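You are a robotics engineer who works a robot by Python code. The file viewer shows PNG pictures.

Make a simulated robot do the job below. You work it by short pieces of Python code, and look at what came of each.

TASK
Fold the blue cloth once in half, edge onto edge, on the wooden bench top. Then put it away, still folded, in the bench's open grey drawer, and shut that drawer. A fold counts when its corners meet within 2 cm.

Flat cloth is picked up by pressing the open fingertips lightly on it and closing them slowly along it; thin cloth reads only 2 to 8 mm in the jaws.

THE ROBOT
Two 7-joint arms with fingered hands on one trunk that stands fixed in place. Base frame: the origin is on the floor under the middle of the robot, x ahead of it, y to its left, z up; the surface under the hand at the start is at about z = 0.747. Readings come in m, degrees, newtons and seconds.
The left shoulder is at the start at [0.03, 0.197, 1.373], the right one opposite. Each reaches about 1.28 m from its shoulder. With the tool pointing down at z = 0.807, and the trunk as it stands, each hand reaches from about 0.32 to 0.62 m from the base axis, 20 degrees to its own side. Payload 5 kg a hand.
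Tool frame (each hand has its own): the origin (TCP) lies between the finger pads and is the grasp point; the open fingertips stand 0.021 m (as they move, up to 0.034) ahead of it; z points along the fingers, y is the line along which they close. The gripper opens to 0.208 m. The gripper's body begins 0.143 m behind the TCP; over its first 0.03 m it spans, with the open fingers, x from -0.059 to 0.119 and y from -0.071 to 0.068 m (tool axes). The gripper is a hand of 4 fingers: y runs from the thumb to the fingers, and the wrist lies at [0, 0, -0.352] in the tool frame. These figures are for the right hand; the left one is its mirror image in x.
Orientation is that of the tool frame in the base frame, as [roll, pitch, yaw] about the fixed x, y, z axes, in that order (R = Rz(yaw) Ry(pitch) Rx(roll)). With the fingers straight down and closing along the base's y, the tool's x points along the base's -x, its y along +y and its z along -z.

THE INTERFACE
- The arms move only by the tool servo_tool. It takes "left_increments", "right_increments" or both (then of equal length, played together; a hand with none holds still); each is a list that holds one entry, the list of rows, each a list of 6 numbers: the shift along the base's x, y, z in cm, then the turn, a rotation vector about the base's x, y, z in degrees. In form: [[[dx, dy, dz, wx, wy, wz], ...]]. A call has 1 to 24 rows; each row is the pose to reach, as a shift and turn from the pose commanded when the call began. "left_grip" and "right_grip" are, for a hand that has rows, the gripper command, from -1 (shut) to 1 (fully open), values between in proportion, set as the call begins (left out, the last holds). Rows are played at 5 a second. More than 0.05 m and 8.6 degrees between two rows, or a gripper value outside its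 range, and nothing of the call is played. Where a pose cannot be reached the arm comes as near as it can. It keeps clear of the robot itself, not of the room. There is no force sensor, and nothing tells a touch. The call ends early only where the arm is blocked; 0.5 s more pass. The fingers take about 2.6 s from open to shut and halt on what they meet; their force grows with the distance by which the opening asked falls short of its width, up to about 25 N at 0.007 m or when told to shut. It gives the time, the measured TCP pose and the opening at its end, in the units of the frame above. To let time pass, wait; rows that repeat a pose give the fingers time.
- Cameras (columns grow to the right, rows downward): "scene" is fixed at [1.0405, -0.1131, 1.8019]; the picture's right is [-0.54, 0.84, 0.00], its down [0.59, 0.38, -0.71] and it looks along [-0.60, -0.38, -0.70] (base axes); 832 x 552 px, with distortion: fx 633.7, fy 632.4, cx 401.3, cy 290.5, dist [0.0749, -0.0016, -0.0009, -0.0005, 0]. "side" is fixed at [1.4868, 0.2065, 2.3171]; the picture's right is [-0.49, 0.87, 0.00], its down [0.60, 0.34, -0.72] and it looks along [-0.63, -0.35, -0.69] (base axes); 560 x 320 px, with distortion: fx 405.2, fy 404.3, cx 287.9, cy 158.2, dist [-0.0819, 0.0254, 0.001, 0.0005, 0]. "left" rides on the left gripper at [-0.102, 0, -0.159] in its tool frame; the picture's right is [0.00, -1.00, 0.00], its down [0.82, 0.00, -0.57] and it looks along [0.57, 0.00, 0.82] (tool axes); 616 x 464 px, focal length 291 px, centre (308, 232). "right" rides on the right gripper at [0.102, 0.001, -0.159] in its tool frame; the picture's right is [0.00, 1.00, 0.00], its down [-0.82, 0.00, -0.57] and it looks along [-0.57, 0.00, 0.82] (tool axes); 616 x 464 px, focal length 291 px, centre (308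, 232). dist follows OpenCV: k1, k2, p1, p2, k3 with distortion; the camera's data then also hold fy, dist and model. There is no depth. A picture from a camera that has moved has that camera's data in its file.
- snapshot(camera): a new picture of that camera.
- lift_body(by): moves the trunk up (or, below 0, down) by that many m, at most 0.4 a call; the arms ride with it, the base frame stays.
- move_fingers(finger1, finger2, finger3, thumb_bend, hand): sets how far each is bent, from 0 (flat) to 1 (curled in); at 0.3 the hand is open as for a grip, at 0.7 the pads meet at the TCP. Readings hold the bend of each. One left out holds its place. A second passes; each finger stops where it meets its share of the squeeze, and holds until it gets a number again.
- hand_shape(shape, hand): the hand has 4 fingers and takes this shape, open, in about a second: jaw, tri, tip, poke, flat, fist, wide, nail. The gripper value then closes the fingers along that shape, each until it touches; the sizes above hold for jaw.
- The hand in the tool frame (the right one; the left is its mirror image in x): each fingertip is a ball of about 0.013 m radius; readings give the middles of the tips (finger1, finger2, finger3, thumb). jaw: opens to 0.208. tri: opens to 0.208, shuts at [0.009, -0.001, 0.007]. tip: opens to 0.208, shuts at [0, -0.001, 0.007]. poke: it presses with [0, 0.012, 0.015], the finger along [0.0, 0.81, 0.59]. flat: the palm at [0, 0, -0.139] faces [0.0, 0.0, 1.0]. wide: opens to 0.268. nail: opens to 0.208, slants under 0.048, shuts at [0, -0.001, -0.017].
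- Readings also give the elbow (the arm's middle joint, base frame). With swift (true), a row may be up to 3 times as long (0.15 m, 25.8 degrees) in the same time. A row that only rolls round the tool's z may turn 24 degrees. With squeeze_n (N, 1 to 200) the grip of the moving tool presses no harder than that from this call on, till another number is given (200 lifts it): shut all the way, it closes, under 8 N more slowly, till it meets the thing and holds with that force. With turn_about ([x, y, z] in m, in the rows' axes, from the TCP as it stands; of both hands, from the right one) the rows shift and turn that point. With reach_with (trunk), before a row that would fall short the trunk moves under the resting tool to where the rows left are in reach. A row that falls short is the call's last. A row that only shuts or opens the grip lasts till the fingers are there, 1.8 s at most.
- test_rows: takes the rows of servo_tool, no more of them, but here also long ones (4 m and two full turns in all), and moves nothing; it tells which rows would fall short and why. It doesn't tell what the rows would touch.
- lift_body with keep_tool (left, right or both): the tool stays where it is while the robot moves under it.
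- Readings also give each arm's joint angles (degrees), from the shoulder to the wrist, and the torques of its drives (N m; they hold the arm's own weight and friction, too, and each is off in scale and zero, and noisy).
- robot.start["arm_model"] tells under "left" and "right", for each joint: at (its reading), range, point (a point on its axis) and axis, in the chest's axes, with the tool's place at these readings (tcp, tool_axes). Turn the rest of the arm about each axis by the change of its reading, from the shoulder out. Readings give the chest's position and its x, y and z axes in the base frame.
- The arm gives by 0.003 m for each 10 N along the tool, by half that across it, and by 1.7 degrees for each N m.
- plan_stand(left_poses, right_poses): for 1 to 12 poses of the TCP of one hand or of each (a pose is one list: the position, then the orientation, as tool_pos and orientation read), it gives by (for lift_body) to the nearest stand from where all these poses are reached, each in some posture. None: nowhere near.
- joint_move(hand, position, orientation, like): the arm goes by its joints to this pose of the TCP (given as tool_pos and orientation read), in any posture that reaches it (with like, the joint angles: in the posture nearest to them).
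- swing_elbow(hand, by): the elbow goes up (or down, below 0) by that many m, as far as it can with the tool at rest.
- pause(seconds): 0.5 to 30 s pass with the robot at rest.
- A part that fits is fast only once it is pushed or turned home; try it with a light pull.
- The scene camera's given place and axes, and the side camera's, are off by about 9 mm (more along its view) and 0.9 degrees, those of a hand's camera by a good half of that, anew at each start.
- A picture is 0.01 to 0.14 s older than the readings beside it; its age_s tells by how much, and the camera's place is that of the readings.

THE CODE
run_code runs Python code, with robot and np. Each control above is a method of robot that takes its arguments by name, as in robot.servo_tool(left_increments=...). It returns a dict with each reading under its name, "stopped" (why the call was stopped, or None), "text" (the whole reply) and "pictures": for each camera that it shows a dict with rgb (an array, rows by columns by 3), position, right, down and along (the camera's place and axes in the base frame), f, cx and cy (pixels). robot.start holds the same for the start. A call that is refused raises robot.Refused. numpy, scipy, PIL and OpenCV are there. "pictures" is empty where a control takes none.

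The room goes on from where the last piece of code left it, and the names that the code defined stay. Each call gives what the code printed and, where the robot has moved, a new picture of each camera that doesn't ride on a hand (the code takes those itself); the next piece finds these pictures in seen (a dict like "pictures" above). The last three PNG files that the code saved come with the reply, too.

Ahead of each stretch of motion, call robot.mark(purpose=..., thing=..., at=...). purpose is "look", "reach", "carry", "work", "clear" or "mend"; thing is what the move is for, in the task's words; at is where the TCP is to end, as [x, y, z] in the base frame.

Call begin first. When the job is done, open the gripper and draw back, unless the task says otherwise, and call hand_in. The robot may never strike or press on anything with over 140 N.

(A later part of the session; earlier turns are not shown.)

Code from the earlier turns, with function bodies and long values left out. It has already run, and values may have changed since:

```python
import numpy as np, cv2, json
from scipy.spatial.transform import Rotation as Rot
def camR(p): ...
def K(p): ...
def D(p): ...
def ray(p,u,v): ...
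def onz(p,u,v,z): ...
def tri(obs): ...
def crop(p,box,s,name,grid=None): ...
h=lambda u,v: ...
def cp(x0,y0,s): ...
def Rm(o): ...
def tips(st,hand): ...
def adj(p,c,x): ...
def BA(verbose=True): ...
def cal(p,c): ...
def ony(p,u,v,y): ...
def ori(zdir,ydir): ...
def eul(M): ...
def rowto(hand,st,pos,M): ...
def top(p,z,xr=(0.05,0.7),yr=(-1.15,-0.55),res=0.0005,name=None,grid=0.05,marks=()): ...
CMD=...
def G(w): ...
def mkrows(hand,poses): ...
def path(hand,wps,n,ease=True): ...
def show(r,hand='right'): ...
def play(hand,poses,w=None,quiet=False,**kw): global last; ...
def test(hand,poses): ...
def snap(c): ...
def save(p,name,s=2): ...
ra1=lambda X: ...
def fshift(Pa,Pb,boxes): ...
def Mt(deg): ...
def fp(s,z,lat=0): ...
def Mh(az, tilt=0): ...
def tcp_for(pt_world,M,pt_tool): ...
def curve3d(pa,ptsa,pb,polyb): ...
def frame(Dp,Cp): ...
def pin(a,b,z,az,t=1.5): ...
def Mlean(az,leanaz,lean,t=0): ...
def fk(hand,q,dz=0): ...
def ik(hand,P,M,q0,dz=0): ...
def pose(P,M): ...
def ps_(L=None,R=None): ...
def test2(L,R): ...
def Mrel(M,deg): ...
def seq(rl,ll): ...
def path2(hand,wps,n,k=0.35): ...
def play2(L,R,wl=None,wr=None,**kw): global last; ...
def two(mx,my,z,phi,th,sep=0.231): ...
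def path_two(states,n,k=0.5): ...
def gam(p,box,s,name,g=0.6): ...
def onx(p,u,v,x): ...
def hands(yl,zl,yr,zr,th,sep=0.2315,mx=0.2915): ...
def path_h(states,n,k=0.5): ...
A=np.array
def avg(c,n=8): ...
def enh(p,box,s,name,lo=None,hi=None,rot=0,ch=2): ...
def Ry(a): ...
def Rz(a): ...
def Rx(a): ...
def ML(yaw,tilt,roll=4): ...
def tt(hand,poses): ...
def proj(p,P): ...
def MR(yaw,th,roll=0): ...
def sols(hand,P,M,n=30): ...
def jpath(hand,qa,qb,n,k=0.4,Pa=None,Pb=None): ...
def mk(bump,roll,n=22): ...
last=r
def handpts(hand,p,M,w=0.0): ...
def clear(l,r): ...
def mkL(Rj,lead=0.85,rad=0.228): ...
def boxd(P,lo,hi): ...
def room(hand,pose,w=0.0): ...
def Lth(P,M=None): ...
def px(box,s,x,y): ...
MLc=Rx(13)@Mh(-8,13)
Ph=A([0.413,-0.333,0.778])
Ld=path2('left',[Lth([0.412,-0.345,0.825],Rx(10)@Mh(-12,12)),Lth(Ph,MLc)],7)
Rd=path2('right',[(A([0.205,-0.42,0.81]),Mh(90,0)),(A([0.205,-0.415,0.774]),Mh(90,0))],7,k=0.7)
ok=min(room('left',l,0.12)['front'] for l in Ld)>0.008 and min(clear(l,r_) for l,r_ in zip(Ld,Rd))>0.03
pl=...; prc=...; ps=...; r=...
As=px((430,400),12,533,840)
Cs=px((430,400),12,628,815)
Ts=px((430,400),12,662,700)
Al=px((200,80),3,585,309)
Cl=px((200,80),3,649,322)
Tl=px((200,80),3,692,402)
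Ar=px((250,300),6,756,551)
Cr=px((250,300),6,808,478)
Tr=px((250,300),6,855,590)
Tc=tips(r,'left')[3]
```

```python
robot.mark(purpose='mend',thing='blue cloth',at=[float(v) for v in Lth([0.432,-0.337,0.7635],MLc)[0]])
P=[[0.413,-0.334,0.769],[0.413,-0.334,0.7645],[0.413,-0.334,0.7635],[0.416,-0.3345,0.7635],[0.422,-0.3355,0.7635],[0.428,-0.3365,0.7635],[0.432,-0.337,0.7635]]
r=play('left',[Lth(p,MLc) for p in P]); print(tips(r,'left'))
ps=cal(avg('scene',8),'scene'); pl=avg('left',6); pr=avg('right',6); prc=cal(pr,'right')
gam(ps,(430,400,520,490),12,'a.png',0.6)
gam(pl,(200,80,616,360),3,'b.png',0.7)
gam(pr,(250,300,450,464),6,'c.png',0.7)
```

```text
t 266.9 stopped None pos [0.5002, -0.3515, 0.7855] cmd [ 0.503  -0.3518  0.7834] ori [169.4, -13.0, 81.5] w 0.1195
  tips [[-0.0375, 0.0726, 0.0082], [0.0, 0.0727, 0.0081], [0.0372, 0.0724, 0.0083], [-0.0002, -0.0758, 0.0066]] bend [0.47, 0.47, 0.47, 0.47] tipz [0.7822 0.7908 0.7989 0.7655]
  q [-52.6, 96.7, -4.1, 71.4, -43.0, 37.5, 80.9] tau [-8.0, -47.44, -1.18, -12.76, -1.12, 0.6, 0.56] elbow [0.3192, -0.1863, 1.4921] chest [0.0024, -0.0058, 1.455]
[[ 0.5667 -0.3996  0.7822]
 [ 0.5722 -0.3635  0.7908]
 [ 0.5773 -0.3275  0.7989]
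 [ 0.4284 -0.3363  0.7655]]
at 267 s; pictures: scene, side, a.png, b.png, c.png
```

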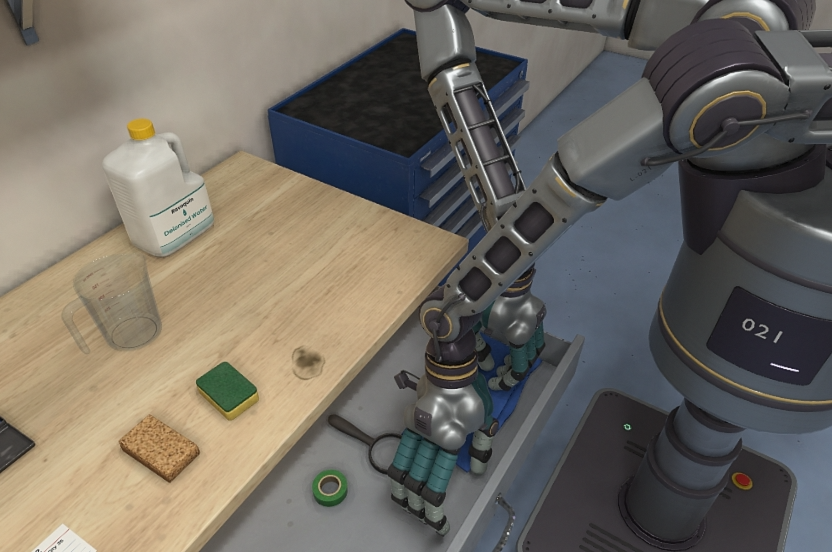

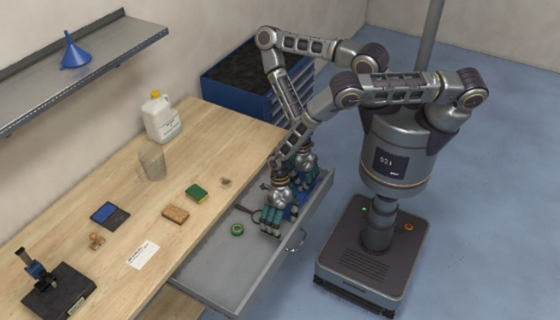

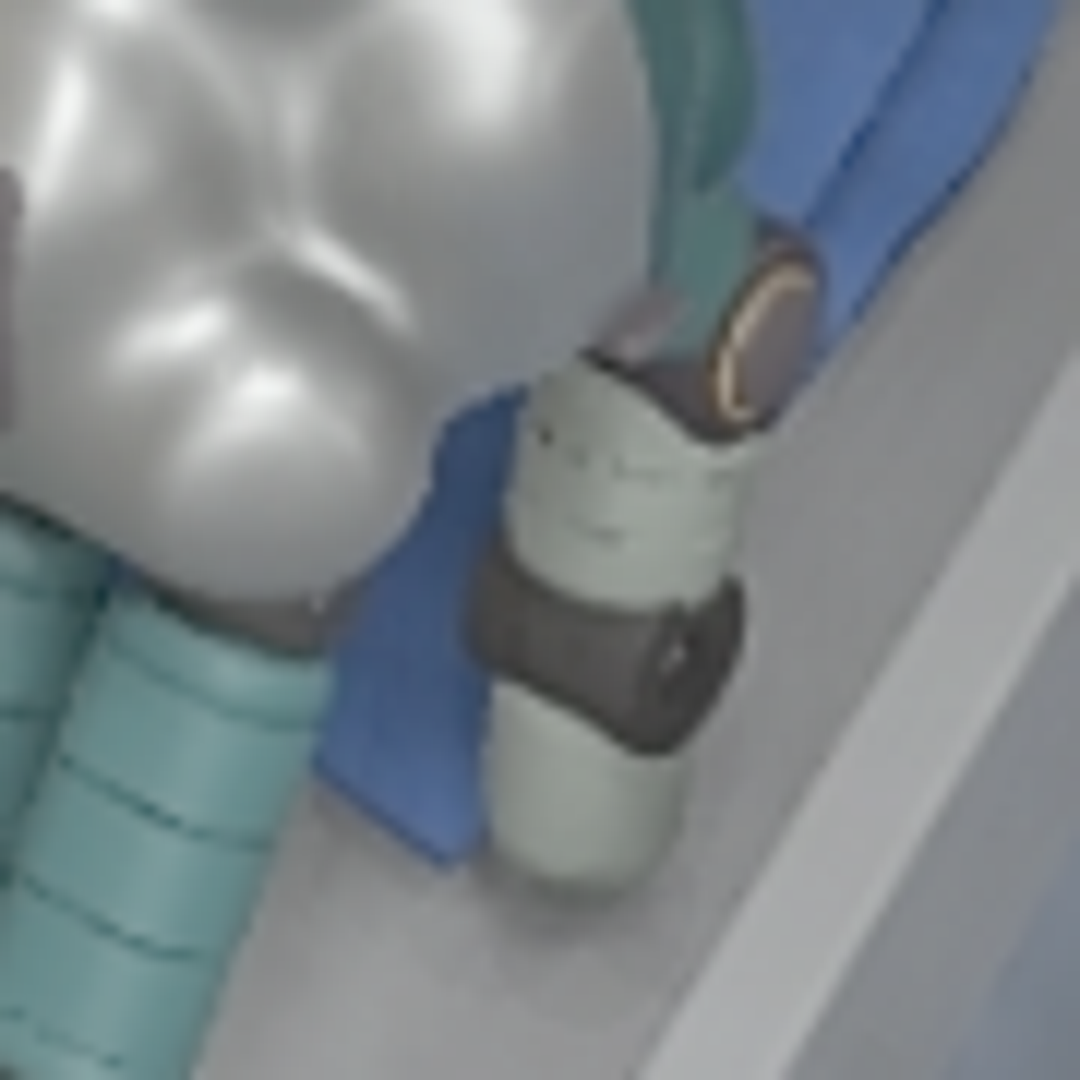

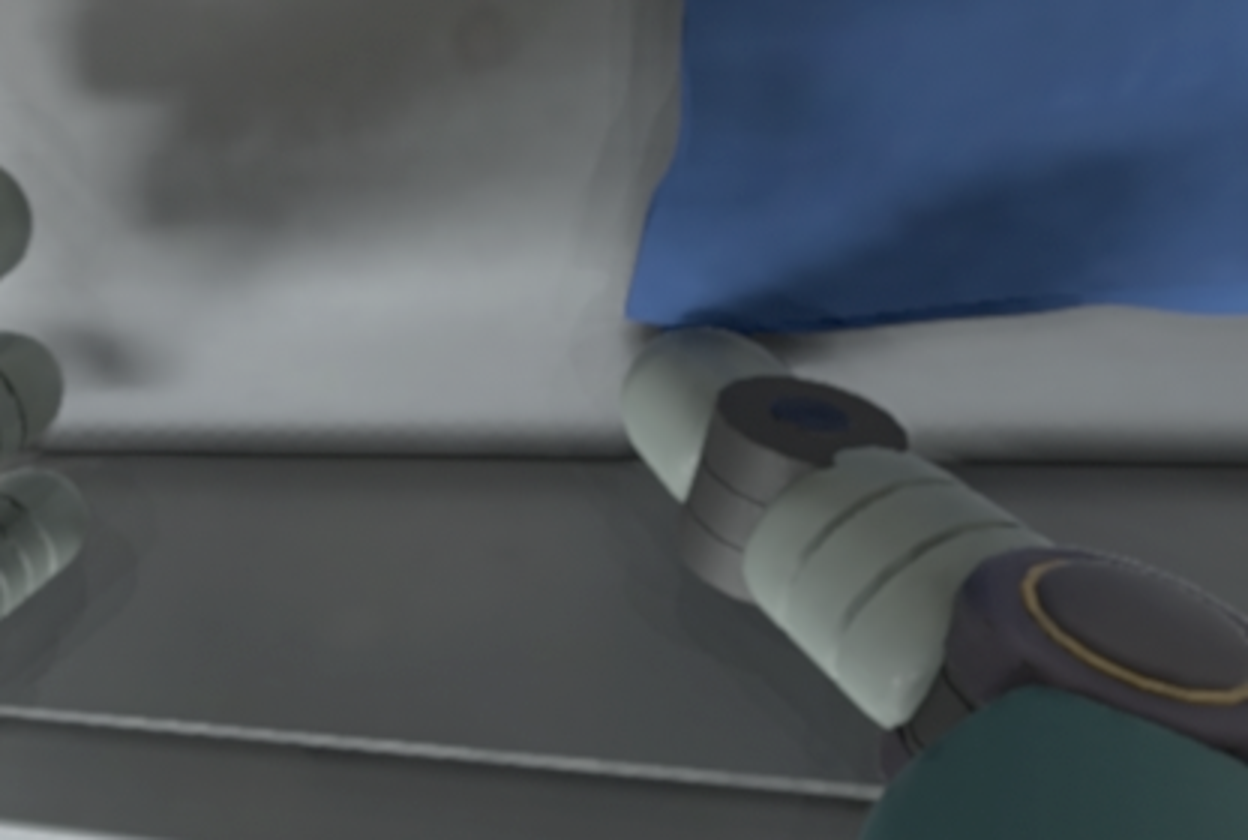

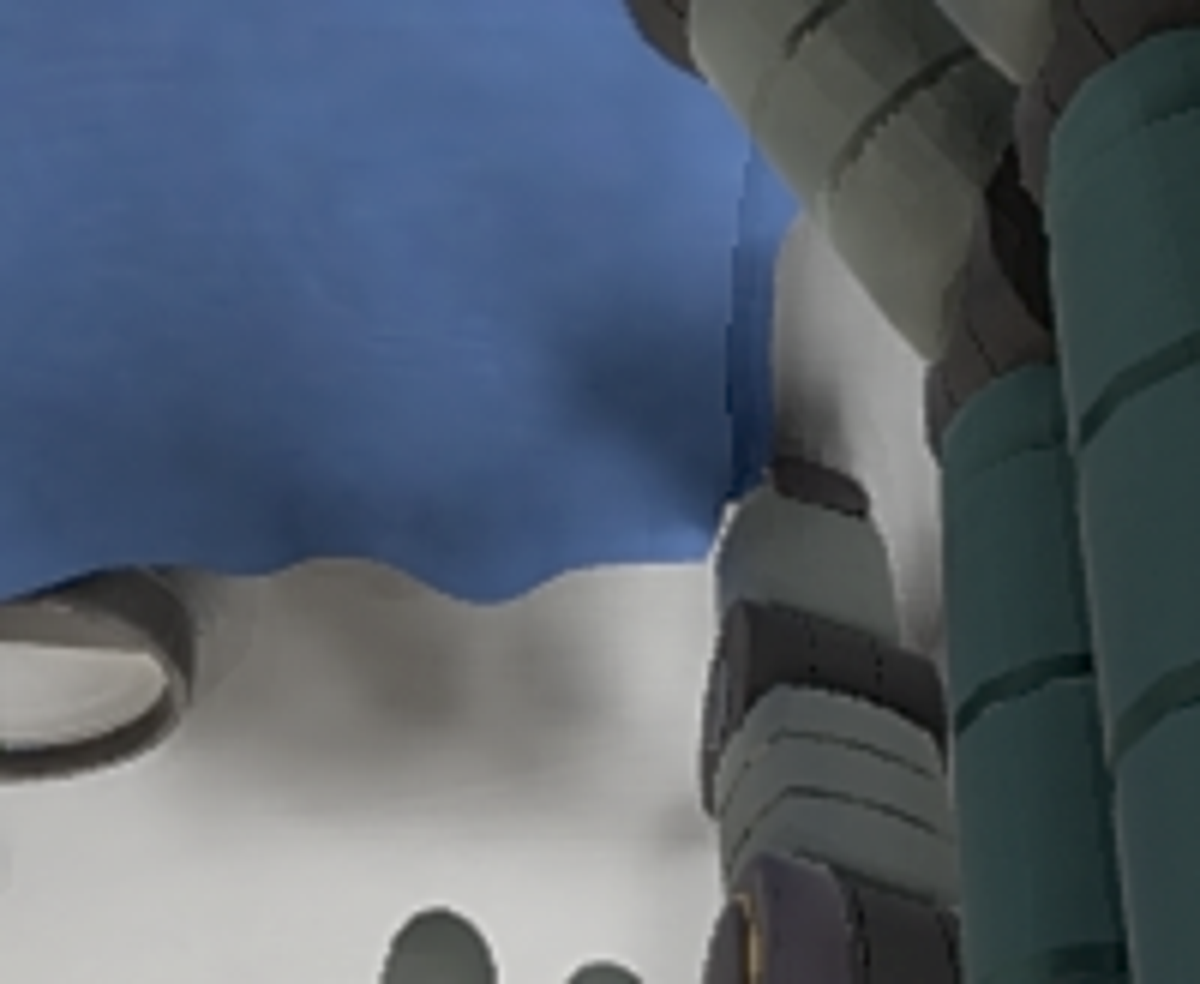

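```python
Lu=[Lth([0.4315,-0.337,z],MLc) for z in (0.768,0.78,0.80,0.822,0.835)]
robot.mark(purpose='clear',thing='blue cloth',at=[float(v) for v in Lu[-1][0]])
r=play('left',Lu)
ps=cal(avg('scene',8),'scene'); pl=avg('left',6); pr=avg('right',6); prc=cal(pr,'right')
gam(ps,(455,435,505,485),20,'a.png',0.6)
gam(pl,(340,100,500,220),8,'b.png',0.7)
gam(pr,(300,320,420,420),10,'c.png',0.7)
```

```text
t 268.4 stopped None pos [0.5014, -0.3508, 0.856] cmd [ 0.5025 -0.3518  0.8549] ori [168.7, -12.7, 81.7] w 0.1194
  tips [[-0.0375, 0.0726, 0.0082], [0.0, 0.0727, 0.0081], [0.0372, 0.0724, 0.0083], [-0.0002, -0.0758, 0.0066]] bend [0.47, 0.47, 0.47, 0.47] tipz [0.8538 0.8621 0.8701 0.8352]
  q [-53.6, 88.6, -3.3, 78.3, -43.3, 38.7, 81.4] tau [-7.21, -46.61, 0.15, -13.06, -1.01, 0.9, 0.47] elbow [0.3182, -0.1756, 1.5548] chest [0.0043, -0.0058, 1.4539]
at 268 s; pictures: scene, side, a.png, b.png, c.png
```

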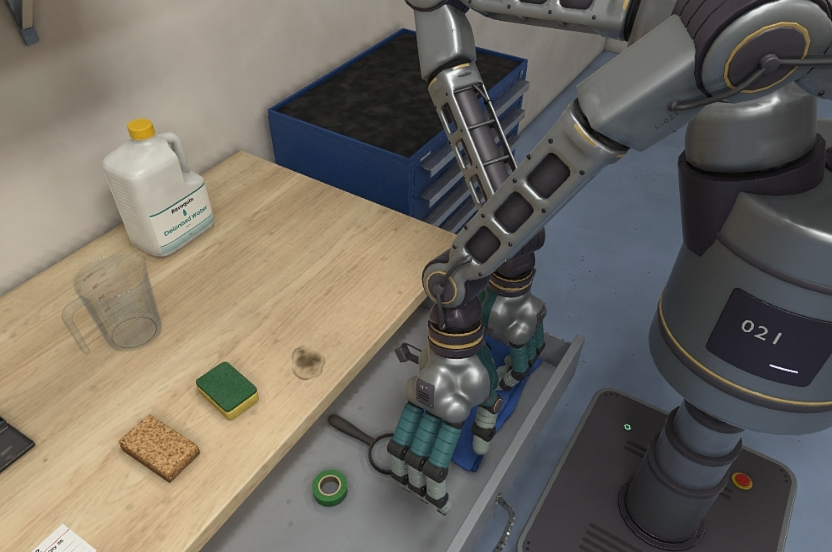

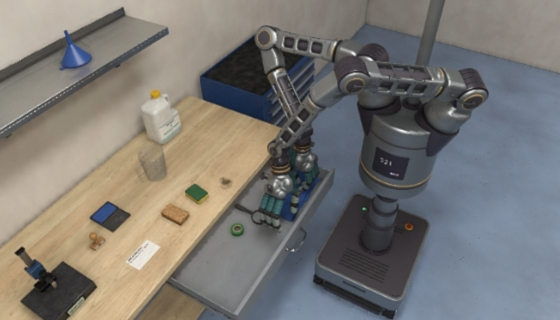

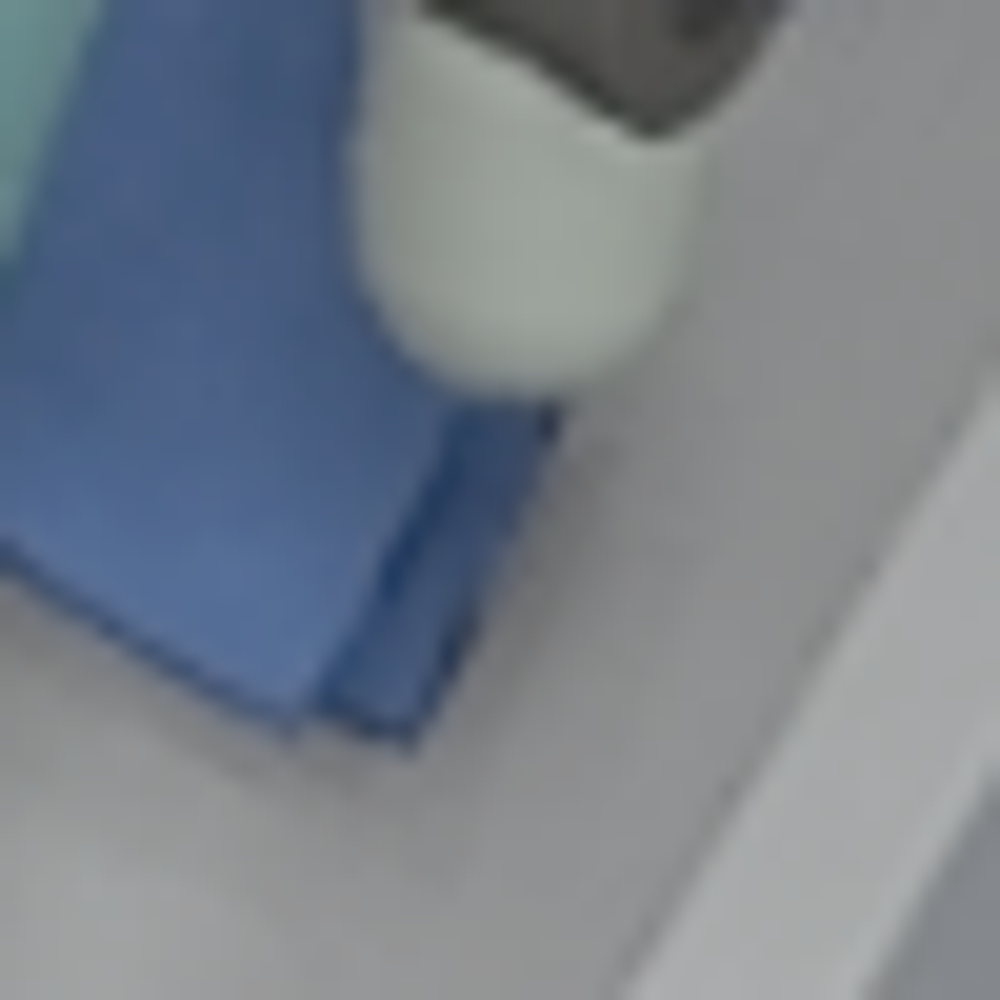

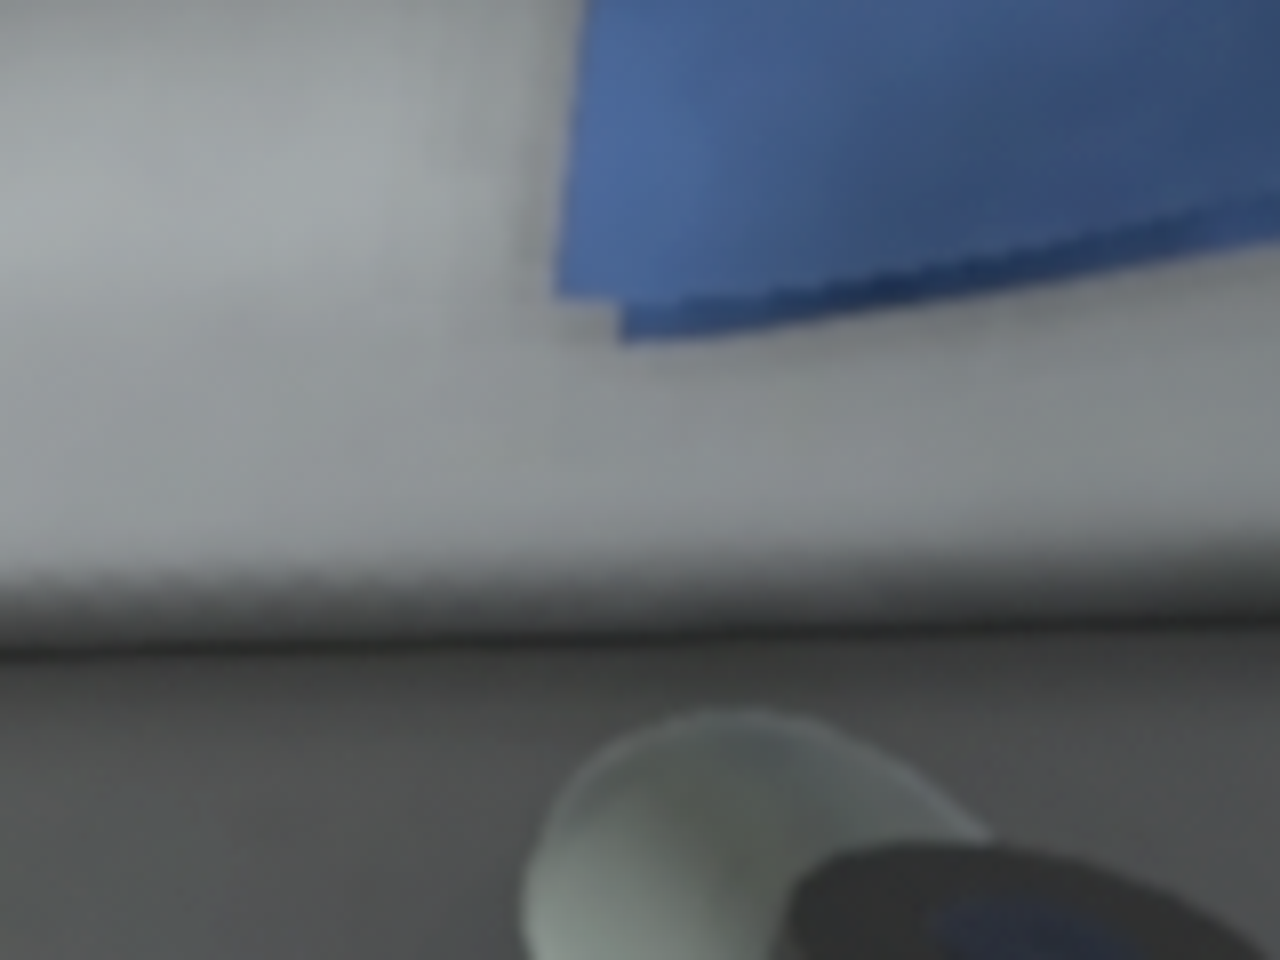

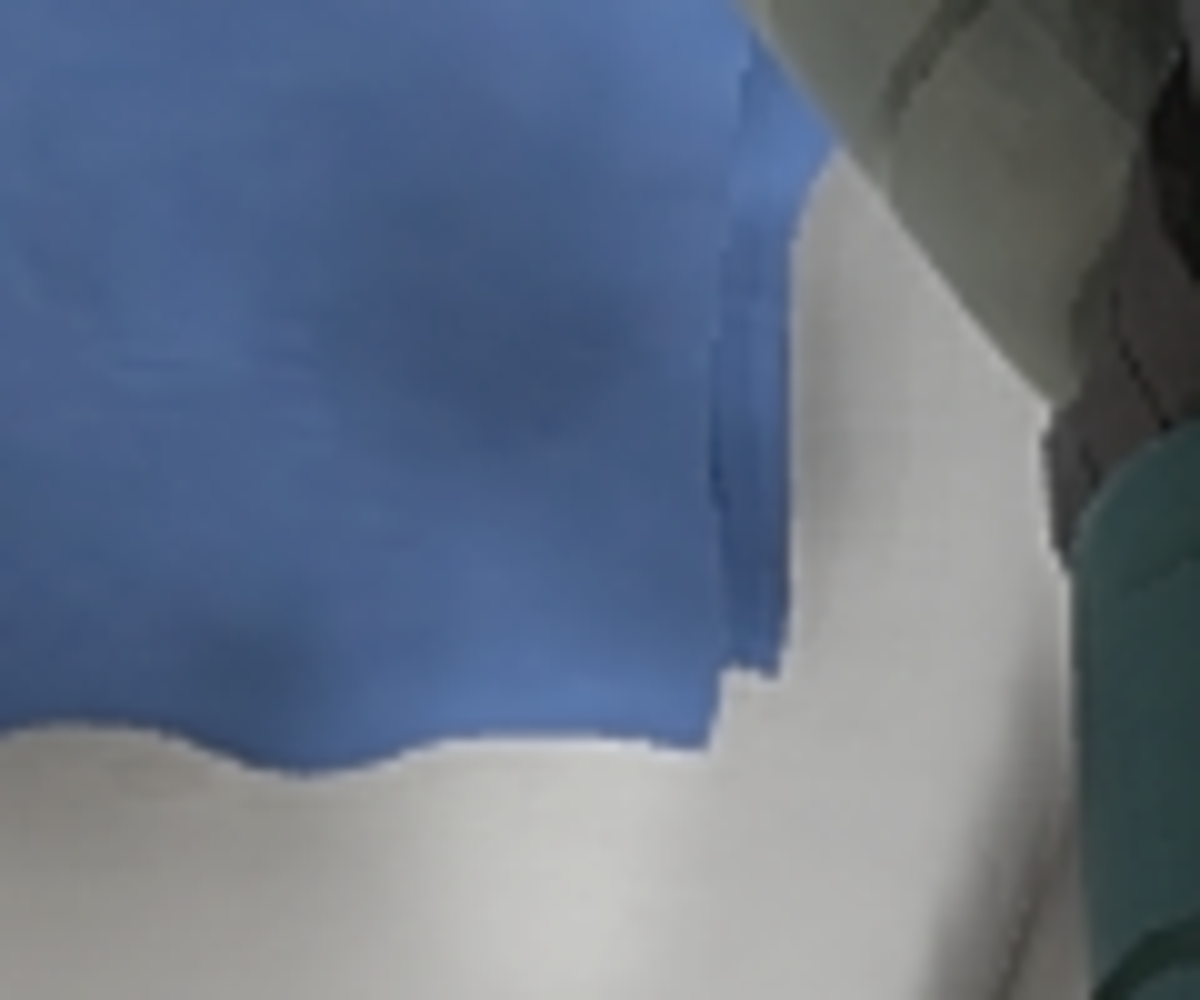

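```python
As=px((455,435),20,292,742); Cs=px((455,435),20,413,752)
Al=px((340,100),8,554,297); Cl=px((340,100),8,620,348)
Ar=px((300,320),10,710,750); Cr=px((300,320),10,780,680)
for sel in ((0,1),(0,2),(0,1,2)):
    a=tri([[(ps,*As),(pl,*Al),(prc,*Ar)][i] for i in sel])[0]; c=tri([[(ps,*Cs),(pl,*Cl),(prc,*Cr)][i] for i in sel])[0]
    print(sel,a,c,a-c,np.linalg.norm(a-c))
pd=avg('side',10)
gam(pd,(150,130,370,320),6,'a.png',0.7)
gam(ps,(440,440,600,552),8,'b.png',0.7)
gam(pl,(0,0,616,464),2,'c.png',0.7)
```

```text
(0, 1) [ 0.4372 -0.3501  0.7526] [ 0.4298 -0.3413  0.7485] [ 0.0074 -0.0088  0.0041] 0.01223743600178694
(0, 2) [ 0.4423 -0.3477  0.7599] [ 0.4349 -0.3394  0.7558] [ 0.0074 -0.0082  0.0041] 0.011811282341099107
(0, 1, 2) [ 0.4392 -0.3494  0.7585] [ 0.4319 -0.3411  0.7546] [ 0.0072 -0.0083  0.004 ] 0.011731274209277949
at 268 s; pictures: a.png, b.png, c.png
```

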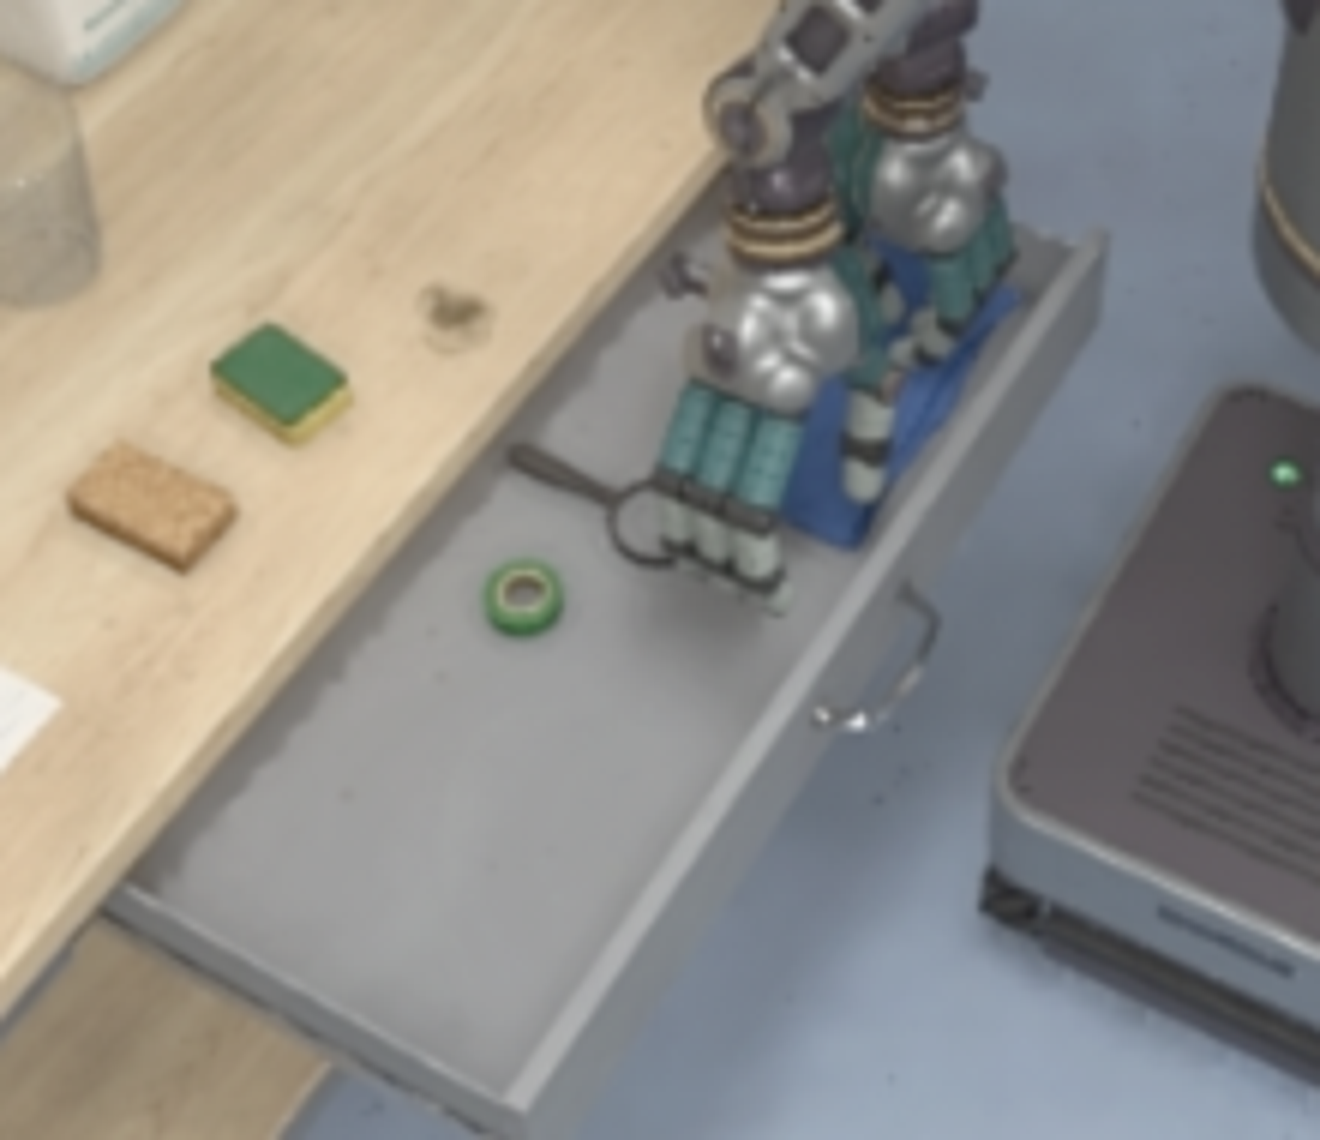

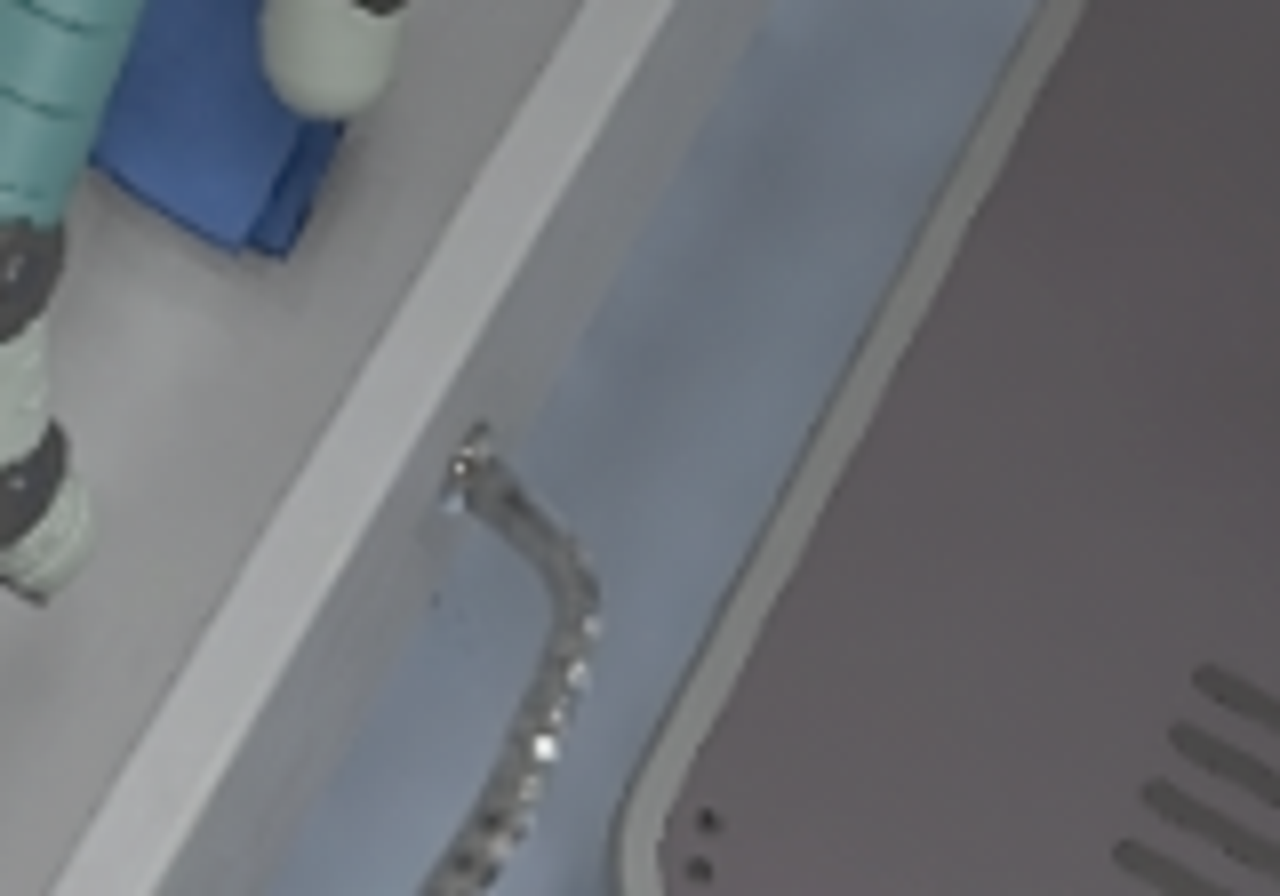

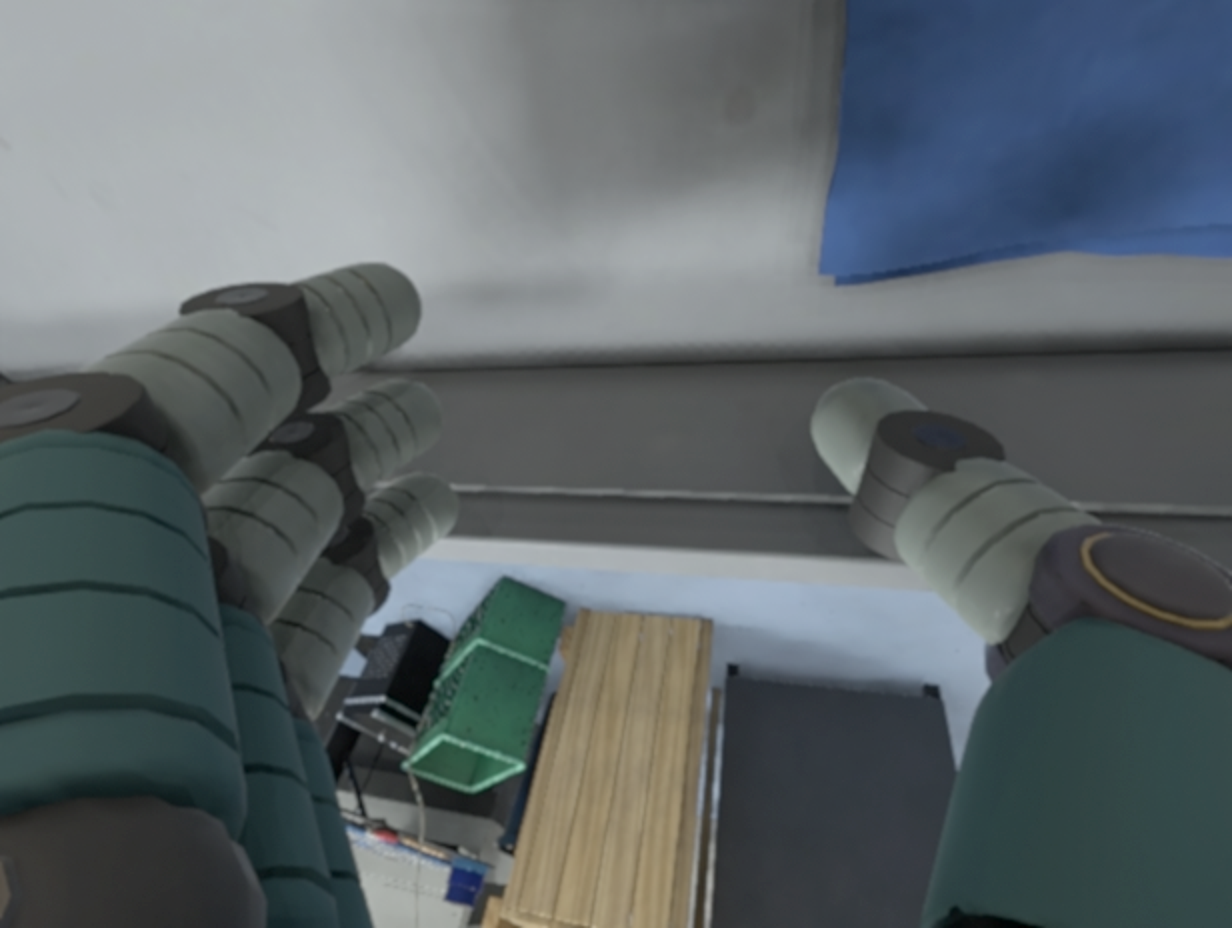

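```python
gam(pr,(0,0,616,200),2,'a.png',0.7)
gam(ps,(370,220,600,400),6,'b.png',0.55)
gam(pd,(60,200,260,320),7,'c.png',0.6)
```

```text
at 268 s; pictures: a.png, b.png, c.png
```

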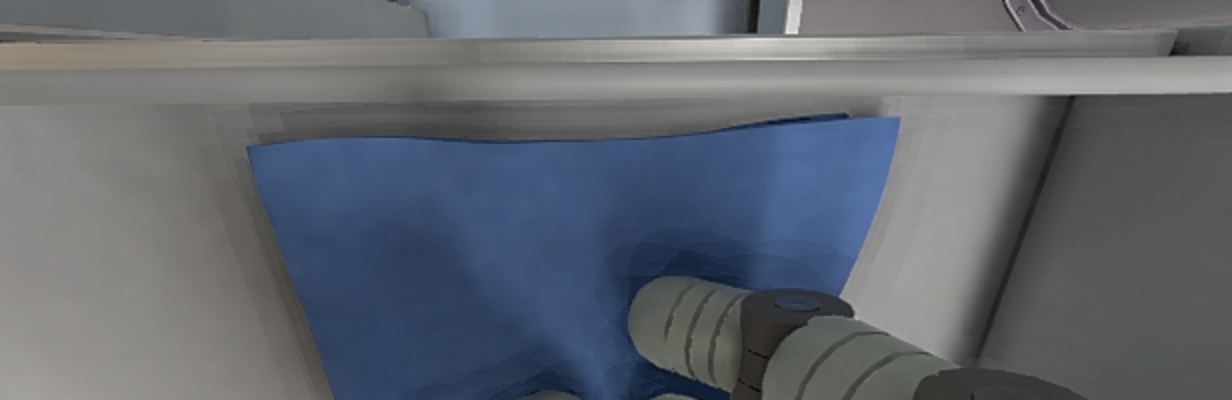

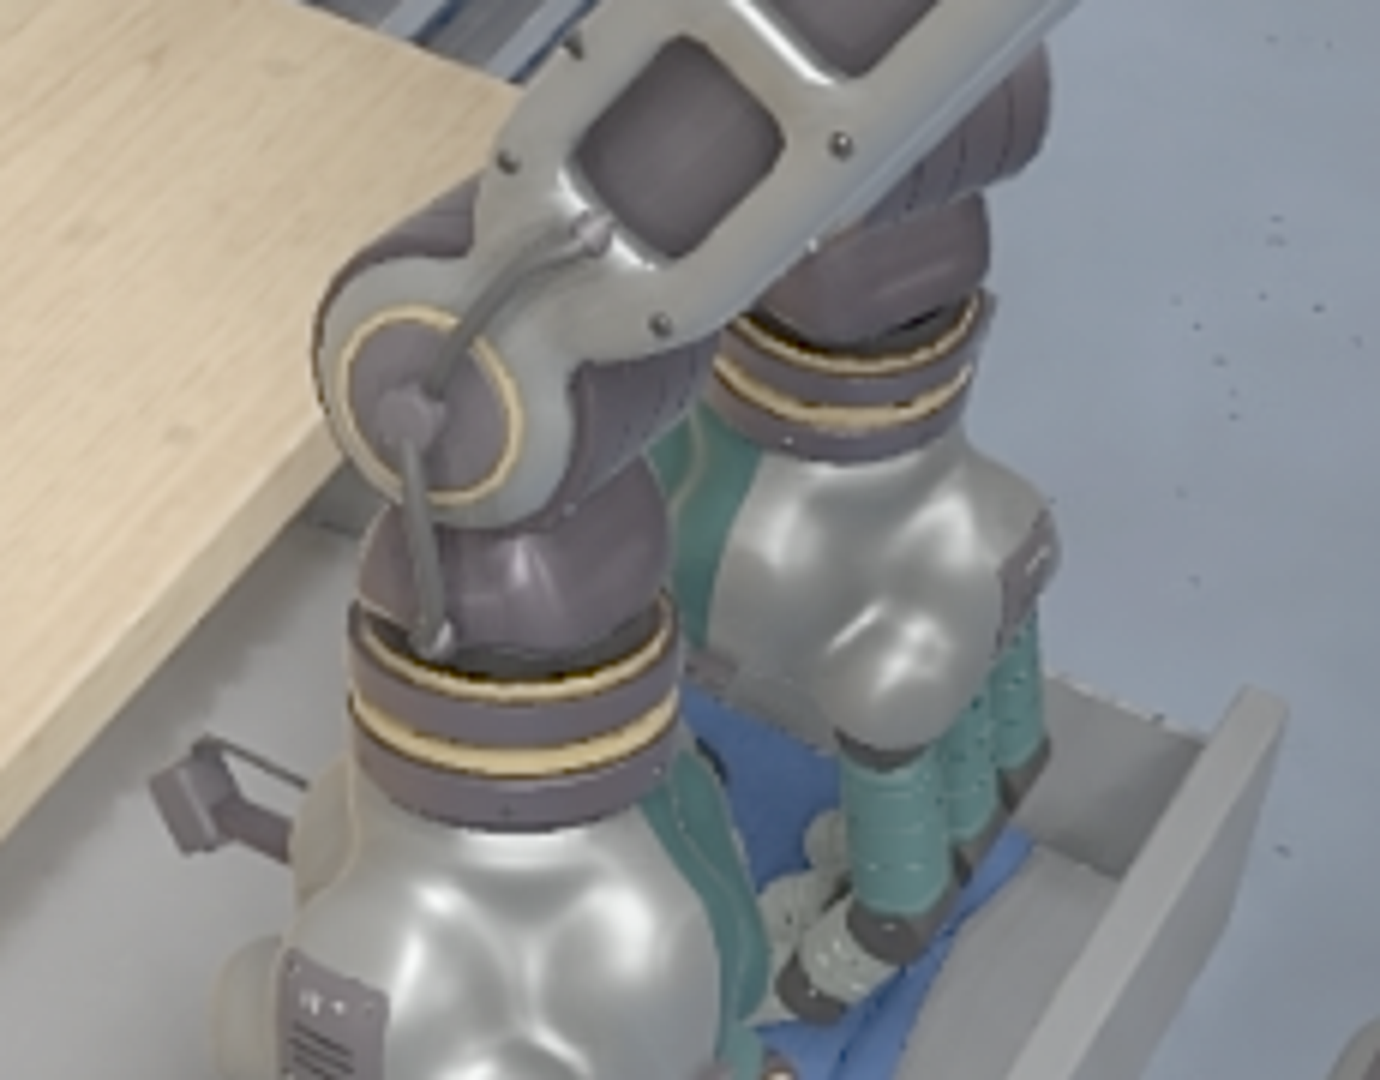

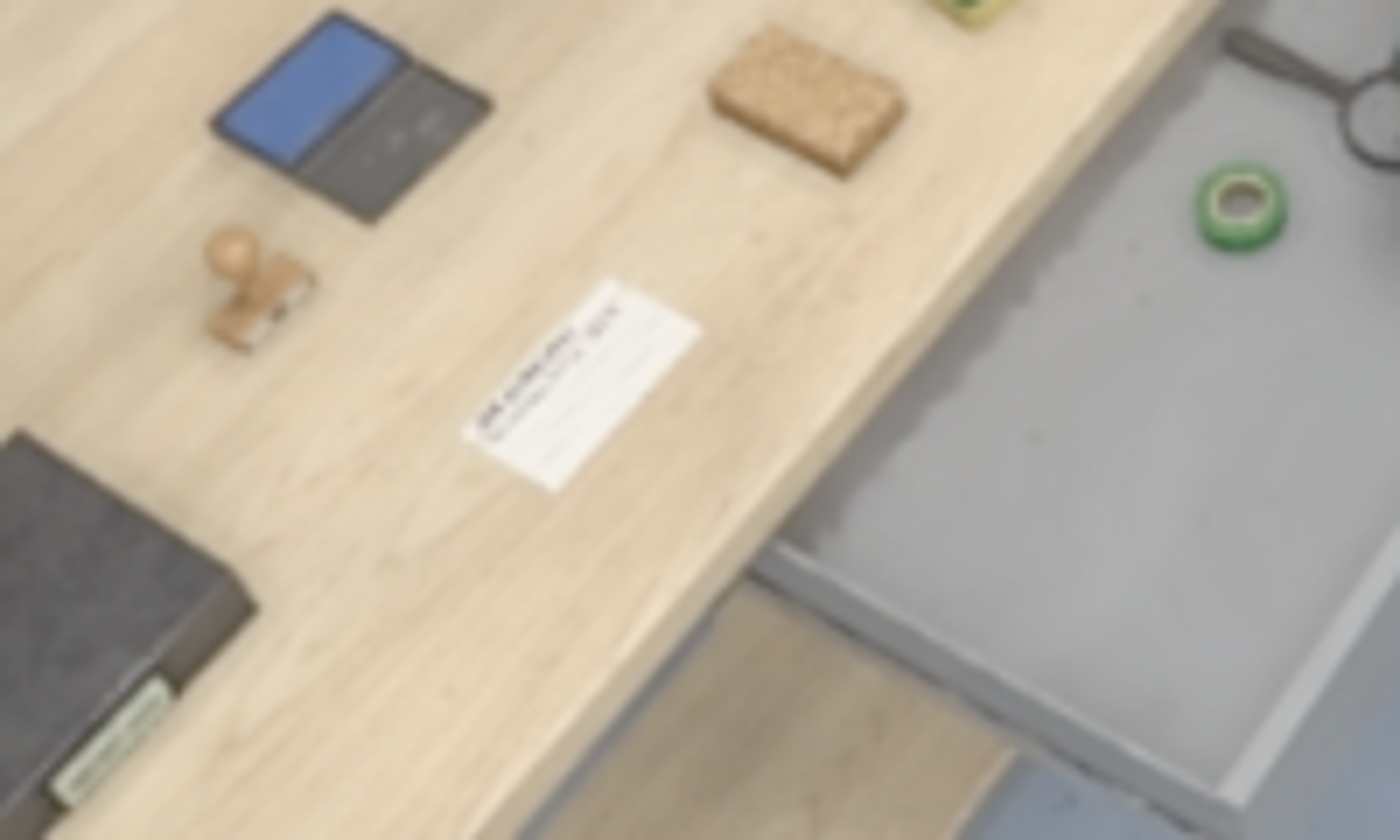

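```python
Mpush=Rz(4)@Rx(-70)@Mh(0,0)
pL,ML0=CMD['left']; pR,MR0=CMD['right']
def slerpM(M0,M1,s): return Rot.from_rotvec(s*Rot.from_matrix(M1@M0.T).as_rotvec()).as_matrix()@M0
Lw=[(A([0.508,-0.340,0.915]),slerpM(ML0,Mpush,0.10)),(A([0.525,-0.275,0.935]),slerpM(ML0,Mpush,0.35)),(A([0.545,-0.205,0.885]),slerpM(ML0,Mpush,0.68)),(A([0.55,-0.205,0.80]),slerpM(ML0,Mpush,0.93)),(A([0.55,-0.225,0.778]),Mpush)]
La=path2('left',Lw,18)
Ra=path2('right',[(pR+A([0.001,-0.001,0.04]),MR0),(A([0.225,-0.46,0.89]),MR0),(A([0.27,-0.52,0.98]),MR0)],18)
test2(La,Ra)
def hp(hand,pose,w):
    return handpts(hand,*pose,w=w)
def roomL(pose,w,yf=-0.275):
    P,rr=hp('left',pose,w)
    return dict(bench=(boxd(P,[0.008,-1.3,0.865],[2,-0.600,0.905])-rr).min().round(3),front=(boxd(P,[0.105,yf-0.023,0.735],[0.99,yf,0.858])-rr).min().round(3),handle=(boxd(P,[0.485,yf,0.79],[0.615,yf+0.048,0.81])-rr).min().round(3))
q=A(last['left_joint angles']); qr=A(last['right_joint angles'])
for l,r_ in zip(La,Ra):
    q,e=ik('left',l[0],l[1],q,0.09); qr,e2=ik('right',r_[0],r_[1],qr,0.09)
    print(l[0].round(3),{k:float(v) for k,v in roomL(l,0.2).items()},round(clear(l,r_),3),round(room('right',r_,0.01)['bench'],3),q.round(0),round(e,3),qr[3].round(0))
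for y in (-0.3,-0.4,-0.5,-0.6,-0.63,-0.65):
    l=(A([0.55,y,0.778]),Mpush); q,e=ik('left',l[0],l[1],q,0.09); print(y,q.round(0),round(e,3),roomL(l,0.2,y-0.033))
```

```text
every row is in reach
left fingertips at the last pose, as now bent (base frame): [[0.623, -0.239, 0.811], [0.621, -0.227, 0.776], [0.621, -0.214, 0.741], [0.473, -0.235, 0.776]]
right fingertips at the last pose, as now bent (base frame): [[0.233, -0.503, 0.972], [0.27, -0.503, 0.972], [0.307, -0.503, 0.972], [0.27, -0.54, 0.974]]
[ 0.504 -0.35   0.877] {'bench': 0.149, 'front': 0.013, 'handle': 0.092} 0.117 0.087 [-53.  87.  -3.  80. -43.  37.  81.] 0.0 136.0
[ 0.506 -0.346  0.9  ] {'bench': 0.176, 'front': 0.018, 'handle': 0.107} 0.128 0.086 [-52.  83.  -3.  84. -44.  34.  82.] 0.0 137.0
[ 0.508 -0.34   0.915] {'bench': 0.191, 'front': 0.024, 'handle': 0.112} 0.139 0.085 [-51.  80.  -4.  89. -45.  29.  82.] 0.0 138.0
[ 0.511 -0.33   0.922] {'bench': 0.207, 'front': 0.027, 'handle': 0.112} 0.153 0.084 [-49.  77.  -5.  94. -46.  23.  83.] 0.0 139.0
[ 0.515 -0.314  0.929] {'bench': 0.227, 'front': 0.03, 'handle': 0.111} 0.165 0.08 [-47.  74.  -7.  99. -47.  15.  83.] 0.001 140.0
[ 0.52  -0.295  0.933] {'bench': 0.249, 'front': 0.035, 'handle': 0.11} 0.179 0.073 [-45.  72.  -9. 104. -48.   5.  83.] 0.001 140.0
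[ 0.525 -0.276  0.935] {'bench': 0.27, 'front': 0.038, 'handle': 0.109} 0.19 0.066 [-42.  70. -11. 108. -49.  -4.  82.] 0.001 141.0
[ 0.529 -0.259  0.932] {'bench': 0.29, 'front': 0.04, 'handle': 0.106} 0.204 0.061 [-38.  70. -12. 111. -50. -12.  80.] 0.0 141.0
[ 0.534 -0.24   0.925] {'bench': 0.311, 'front': 0.043, 'handle': 0.098} 0.223 0.059 [-33.  70. -13. 112. -53. -19.  77.] 0.0 140.0
[ 0.539 -0.222  0.913] {'bench': 0.33, 'front': 0.047, 'handle': 0.088} 0.243 0.061 [-27.  71. -12. 113. -57. -26.  76.] 0.0 140.0
[ 0.542 -0.21   0.899] {'bench': 0.345, 'front': 0.051, 'handle': 0.077} 0.263 0.061 [-21.  73. -12. 111. -61. -32.  76.] 0.0 140.0
[ 0.545 -0.205  0.885] {'bench': 0.353, 'front': 0.05, 'handle': 0.068} 0.279 0.058 [-16.  76. -12. 109. -66. -37.  77.] 0.0 140.0
[ 0.547 -0.205  0.868] {'bench': 0.356, 'front': 0.047, 'handle': 0.056} 0.293 0.058 [-11.  80. -11. 106. -70. -41.  78.] 0.0 139.0
[ 0.548 -0.205  0.846] {'bench': 0.359, 'front': 0.038, 'handle': 0.044} 0.31 0.061 [ -7.  84. -11. 101. -74. -46.  79.] 0.0 139.0
[ 0.549 -0.205  0.825] {'bench': 0.362, 'front': 0.037, 'handle': 0.037} 0.329 0.065 [ -4.  88. -11.  96. -78. -50.  81.] 0.0 138.0
[ 0.55  -0.205  0.806] {'bench': 0.366, 'front': 0.04, 'handle': 0.036} 0.347 0.069 [ -1.  92. -11.  91. -82. -55.  84.] 0.0 138.0
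[ 0.55  -0.21   0.791] {'bench': 0.365, 'front': 0.037, 'handle': 0.036} 0.356 0.075 [  1.  96. -11.  86. -84. -58.  86.] 0.0 137.0
[ 0.55  -0.225  0.778] {'bench': 0.354, 'front': 0.022, 'handle': 0.036} 0.358 0.077 [  2. 100. -11.  81. -86. -60.  88.] 0.0 136.0
-0.3 [ -2. 103.  -7.  78. -82. -56.  88.] 0.0 {'bench': np.float64(0.28), 'front': np.float64(0.005), 'handle': np.float64(0.036)}
-0.4 [ -8. 107.  -1.  71. -78. -51.  91.] 0.0 {'bench': np.float64(0.183), 'front': np.float64(0.005), 'handle': np.float64(0.036)}
-0.5 [-15. 112.   3.  61. -77. -46.  96.] 0.001 {'bench': np.float64(0.091), 'front': np.float64(0.005), 'handle': np.float64(0.036)}
-0.6 [-27. 117.   0.  50. -69. -43. 104.] 11.872 {'bench': np.float64(0.032), 'front': np.float64(0.005), 'handle': np.float64(0.036)}
-0.63 [-30. 117.  -0.  48. -67. -40. 106.] 23.21 {'bench': np.float64(0.025), 'front': np.float64(0.005), 'handle': np.float64(0.036)}
-0.65 [-32. 117.  -0.  47. -65. -39. 106.] 31.199 {'bench': np.float64(0.014), 'front': np.float64(0.005), 'handle': np.float64(0.036)}
at 268 s; pictures: scene, side
```

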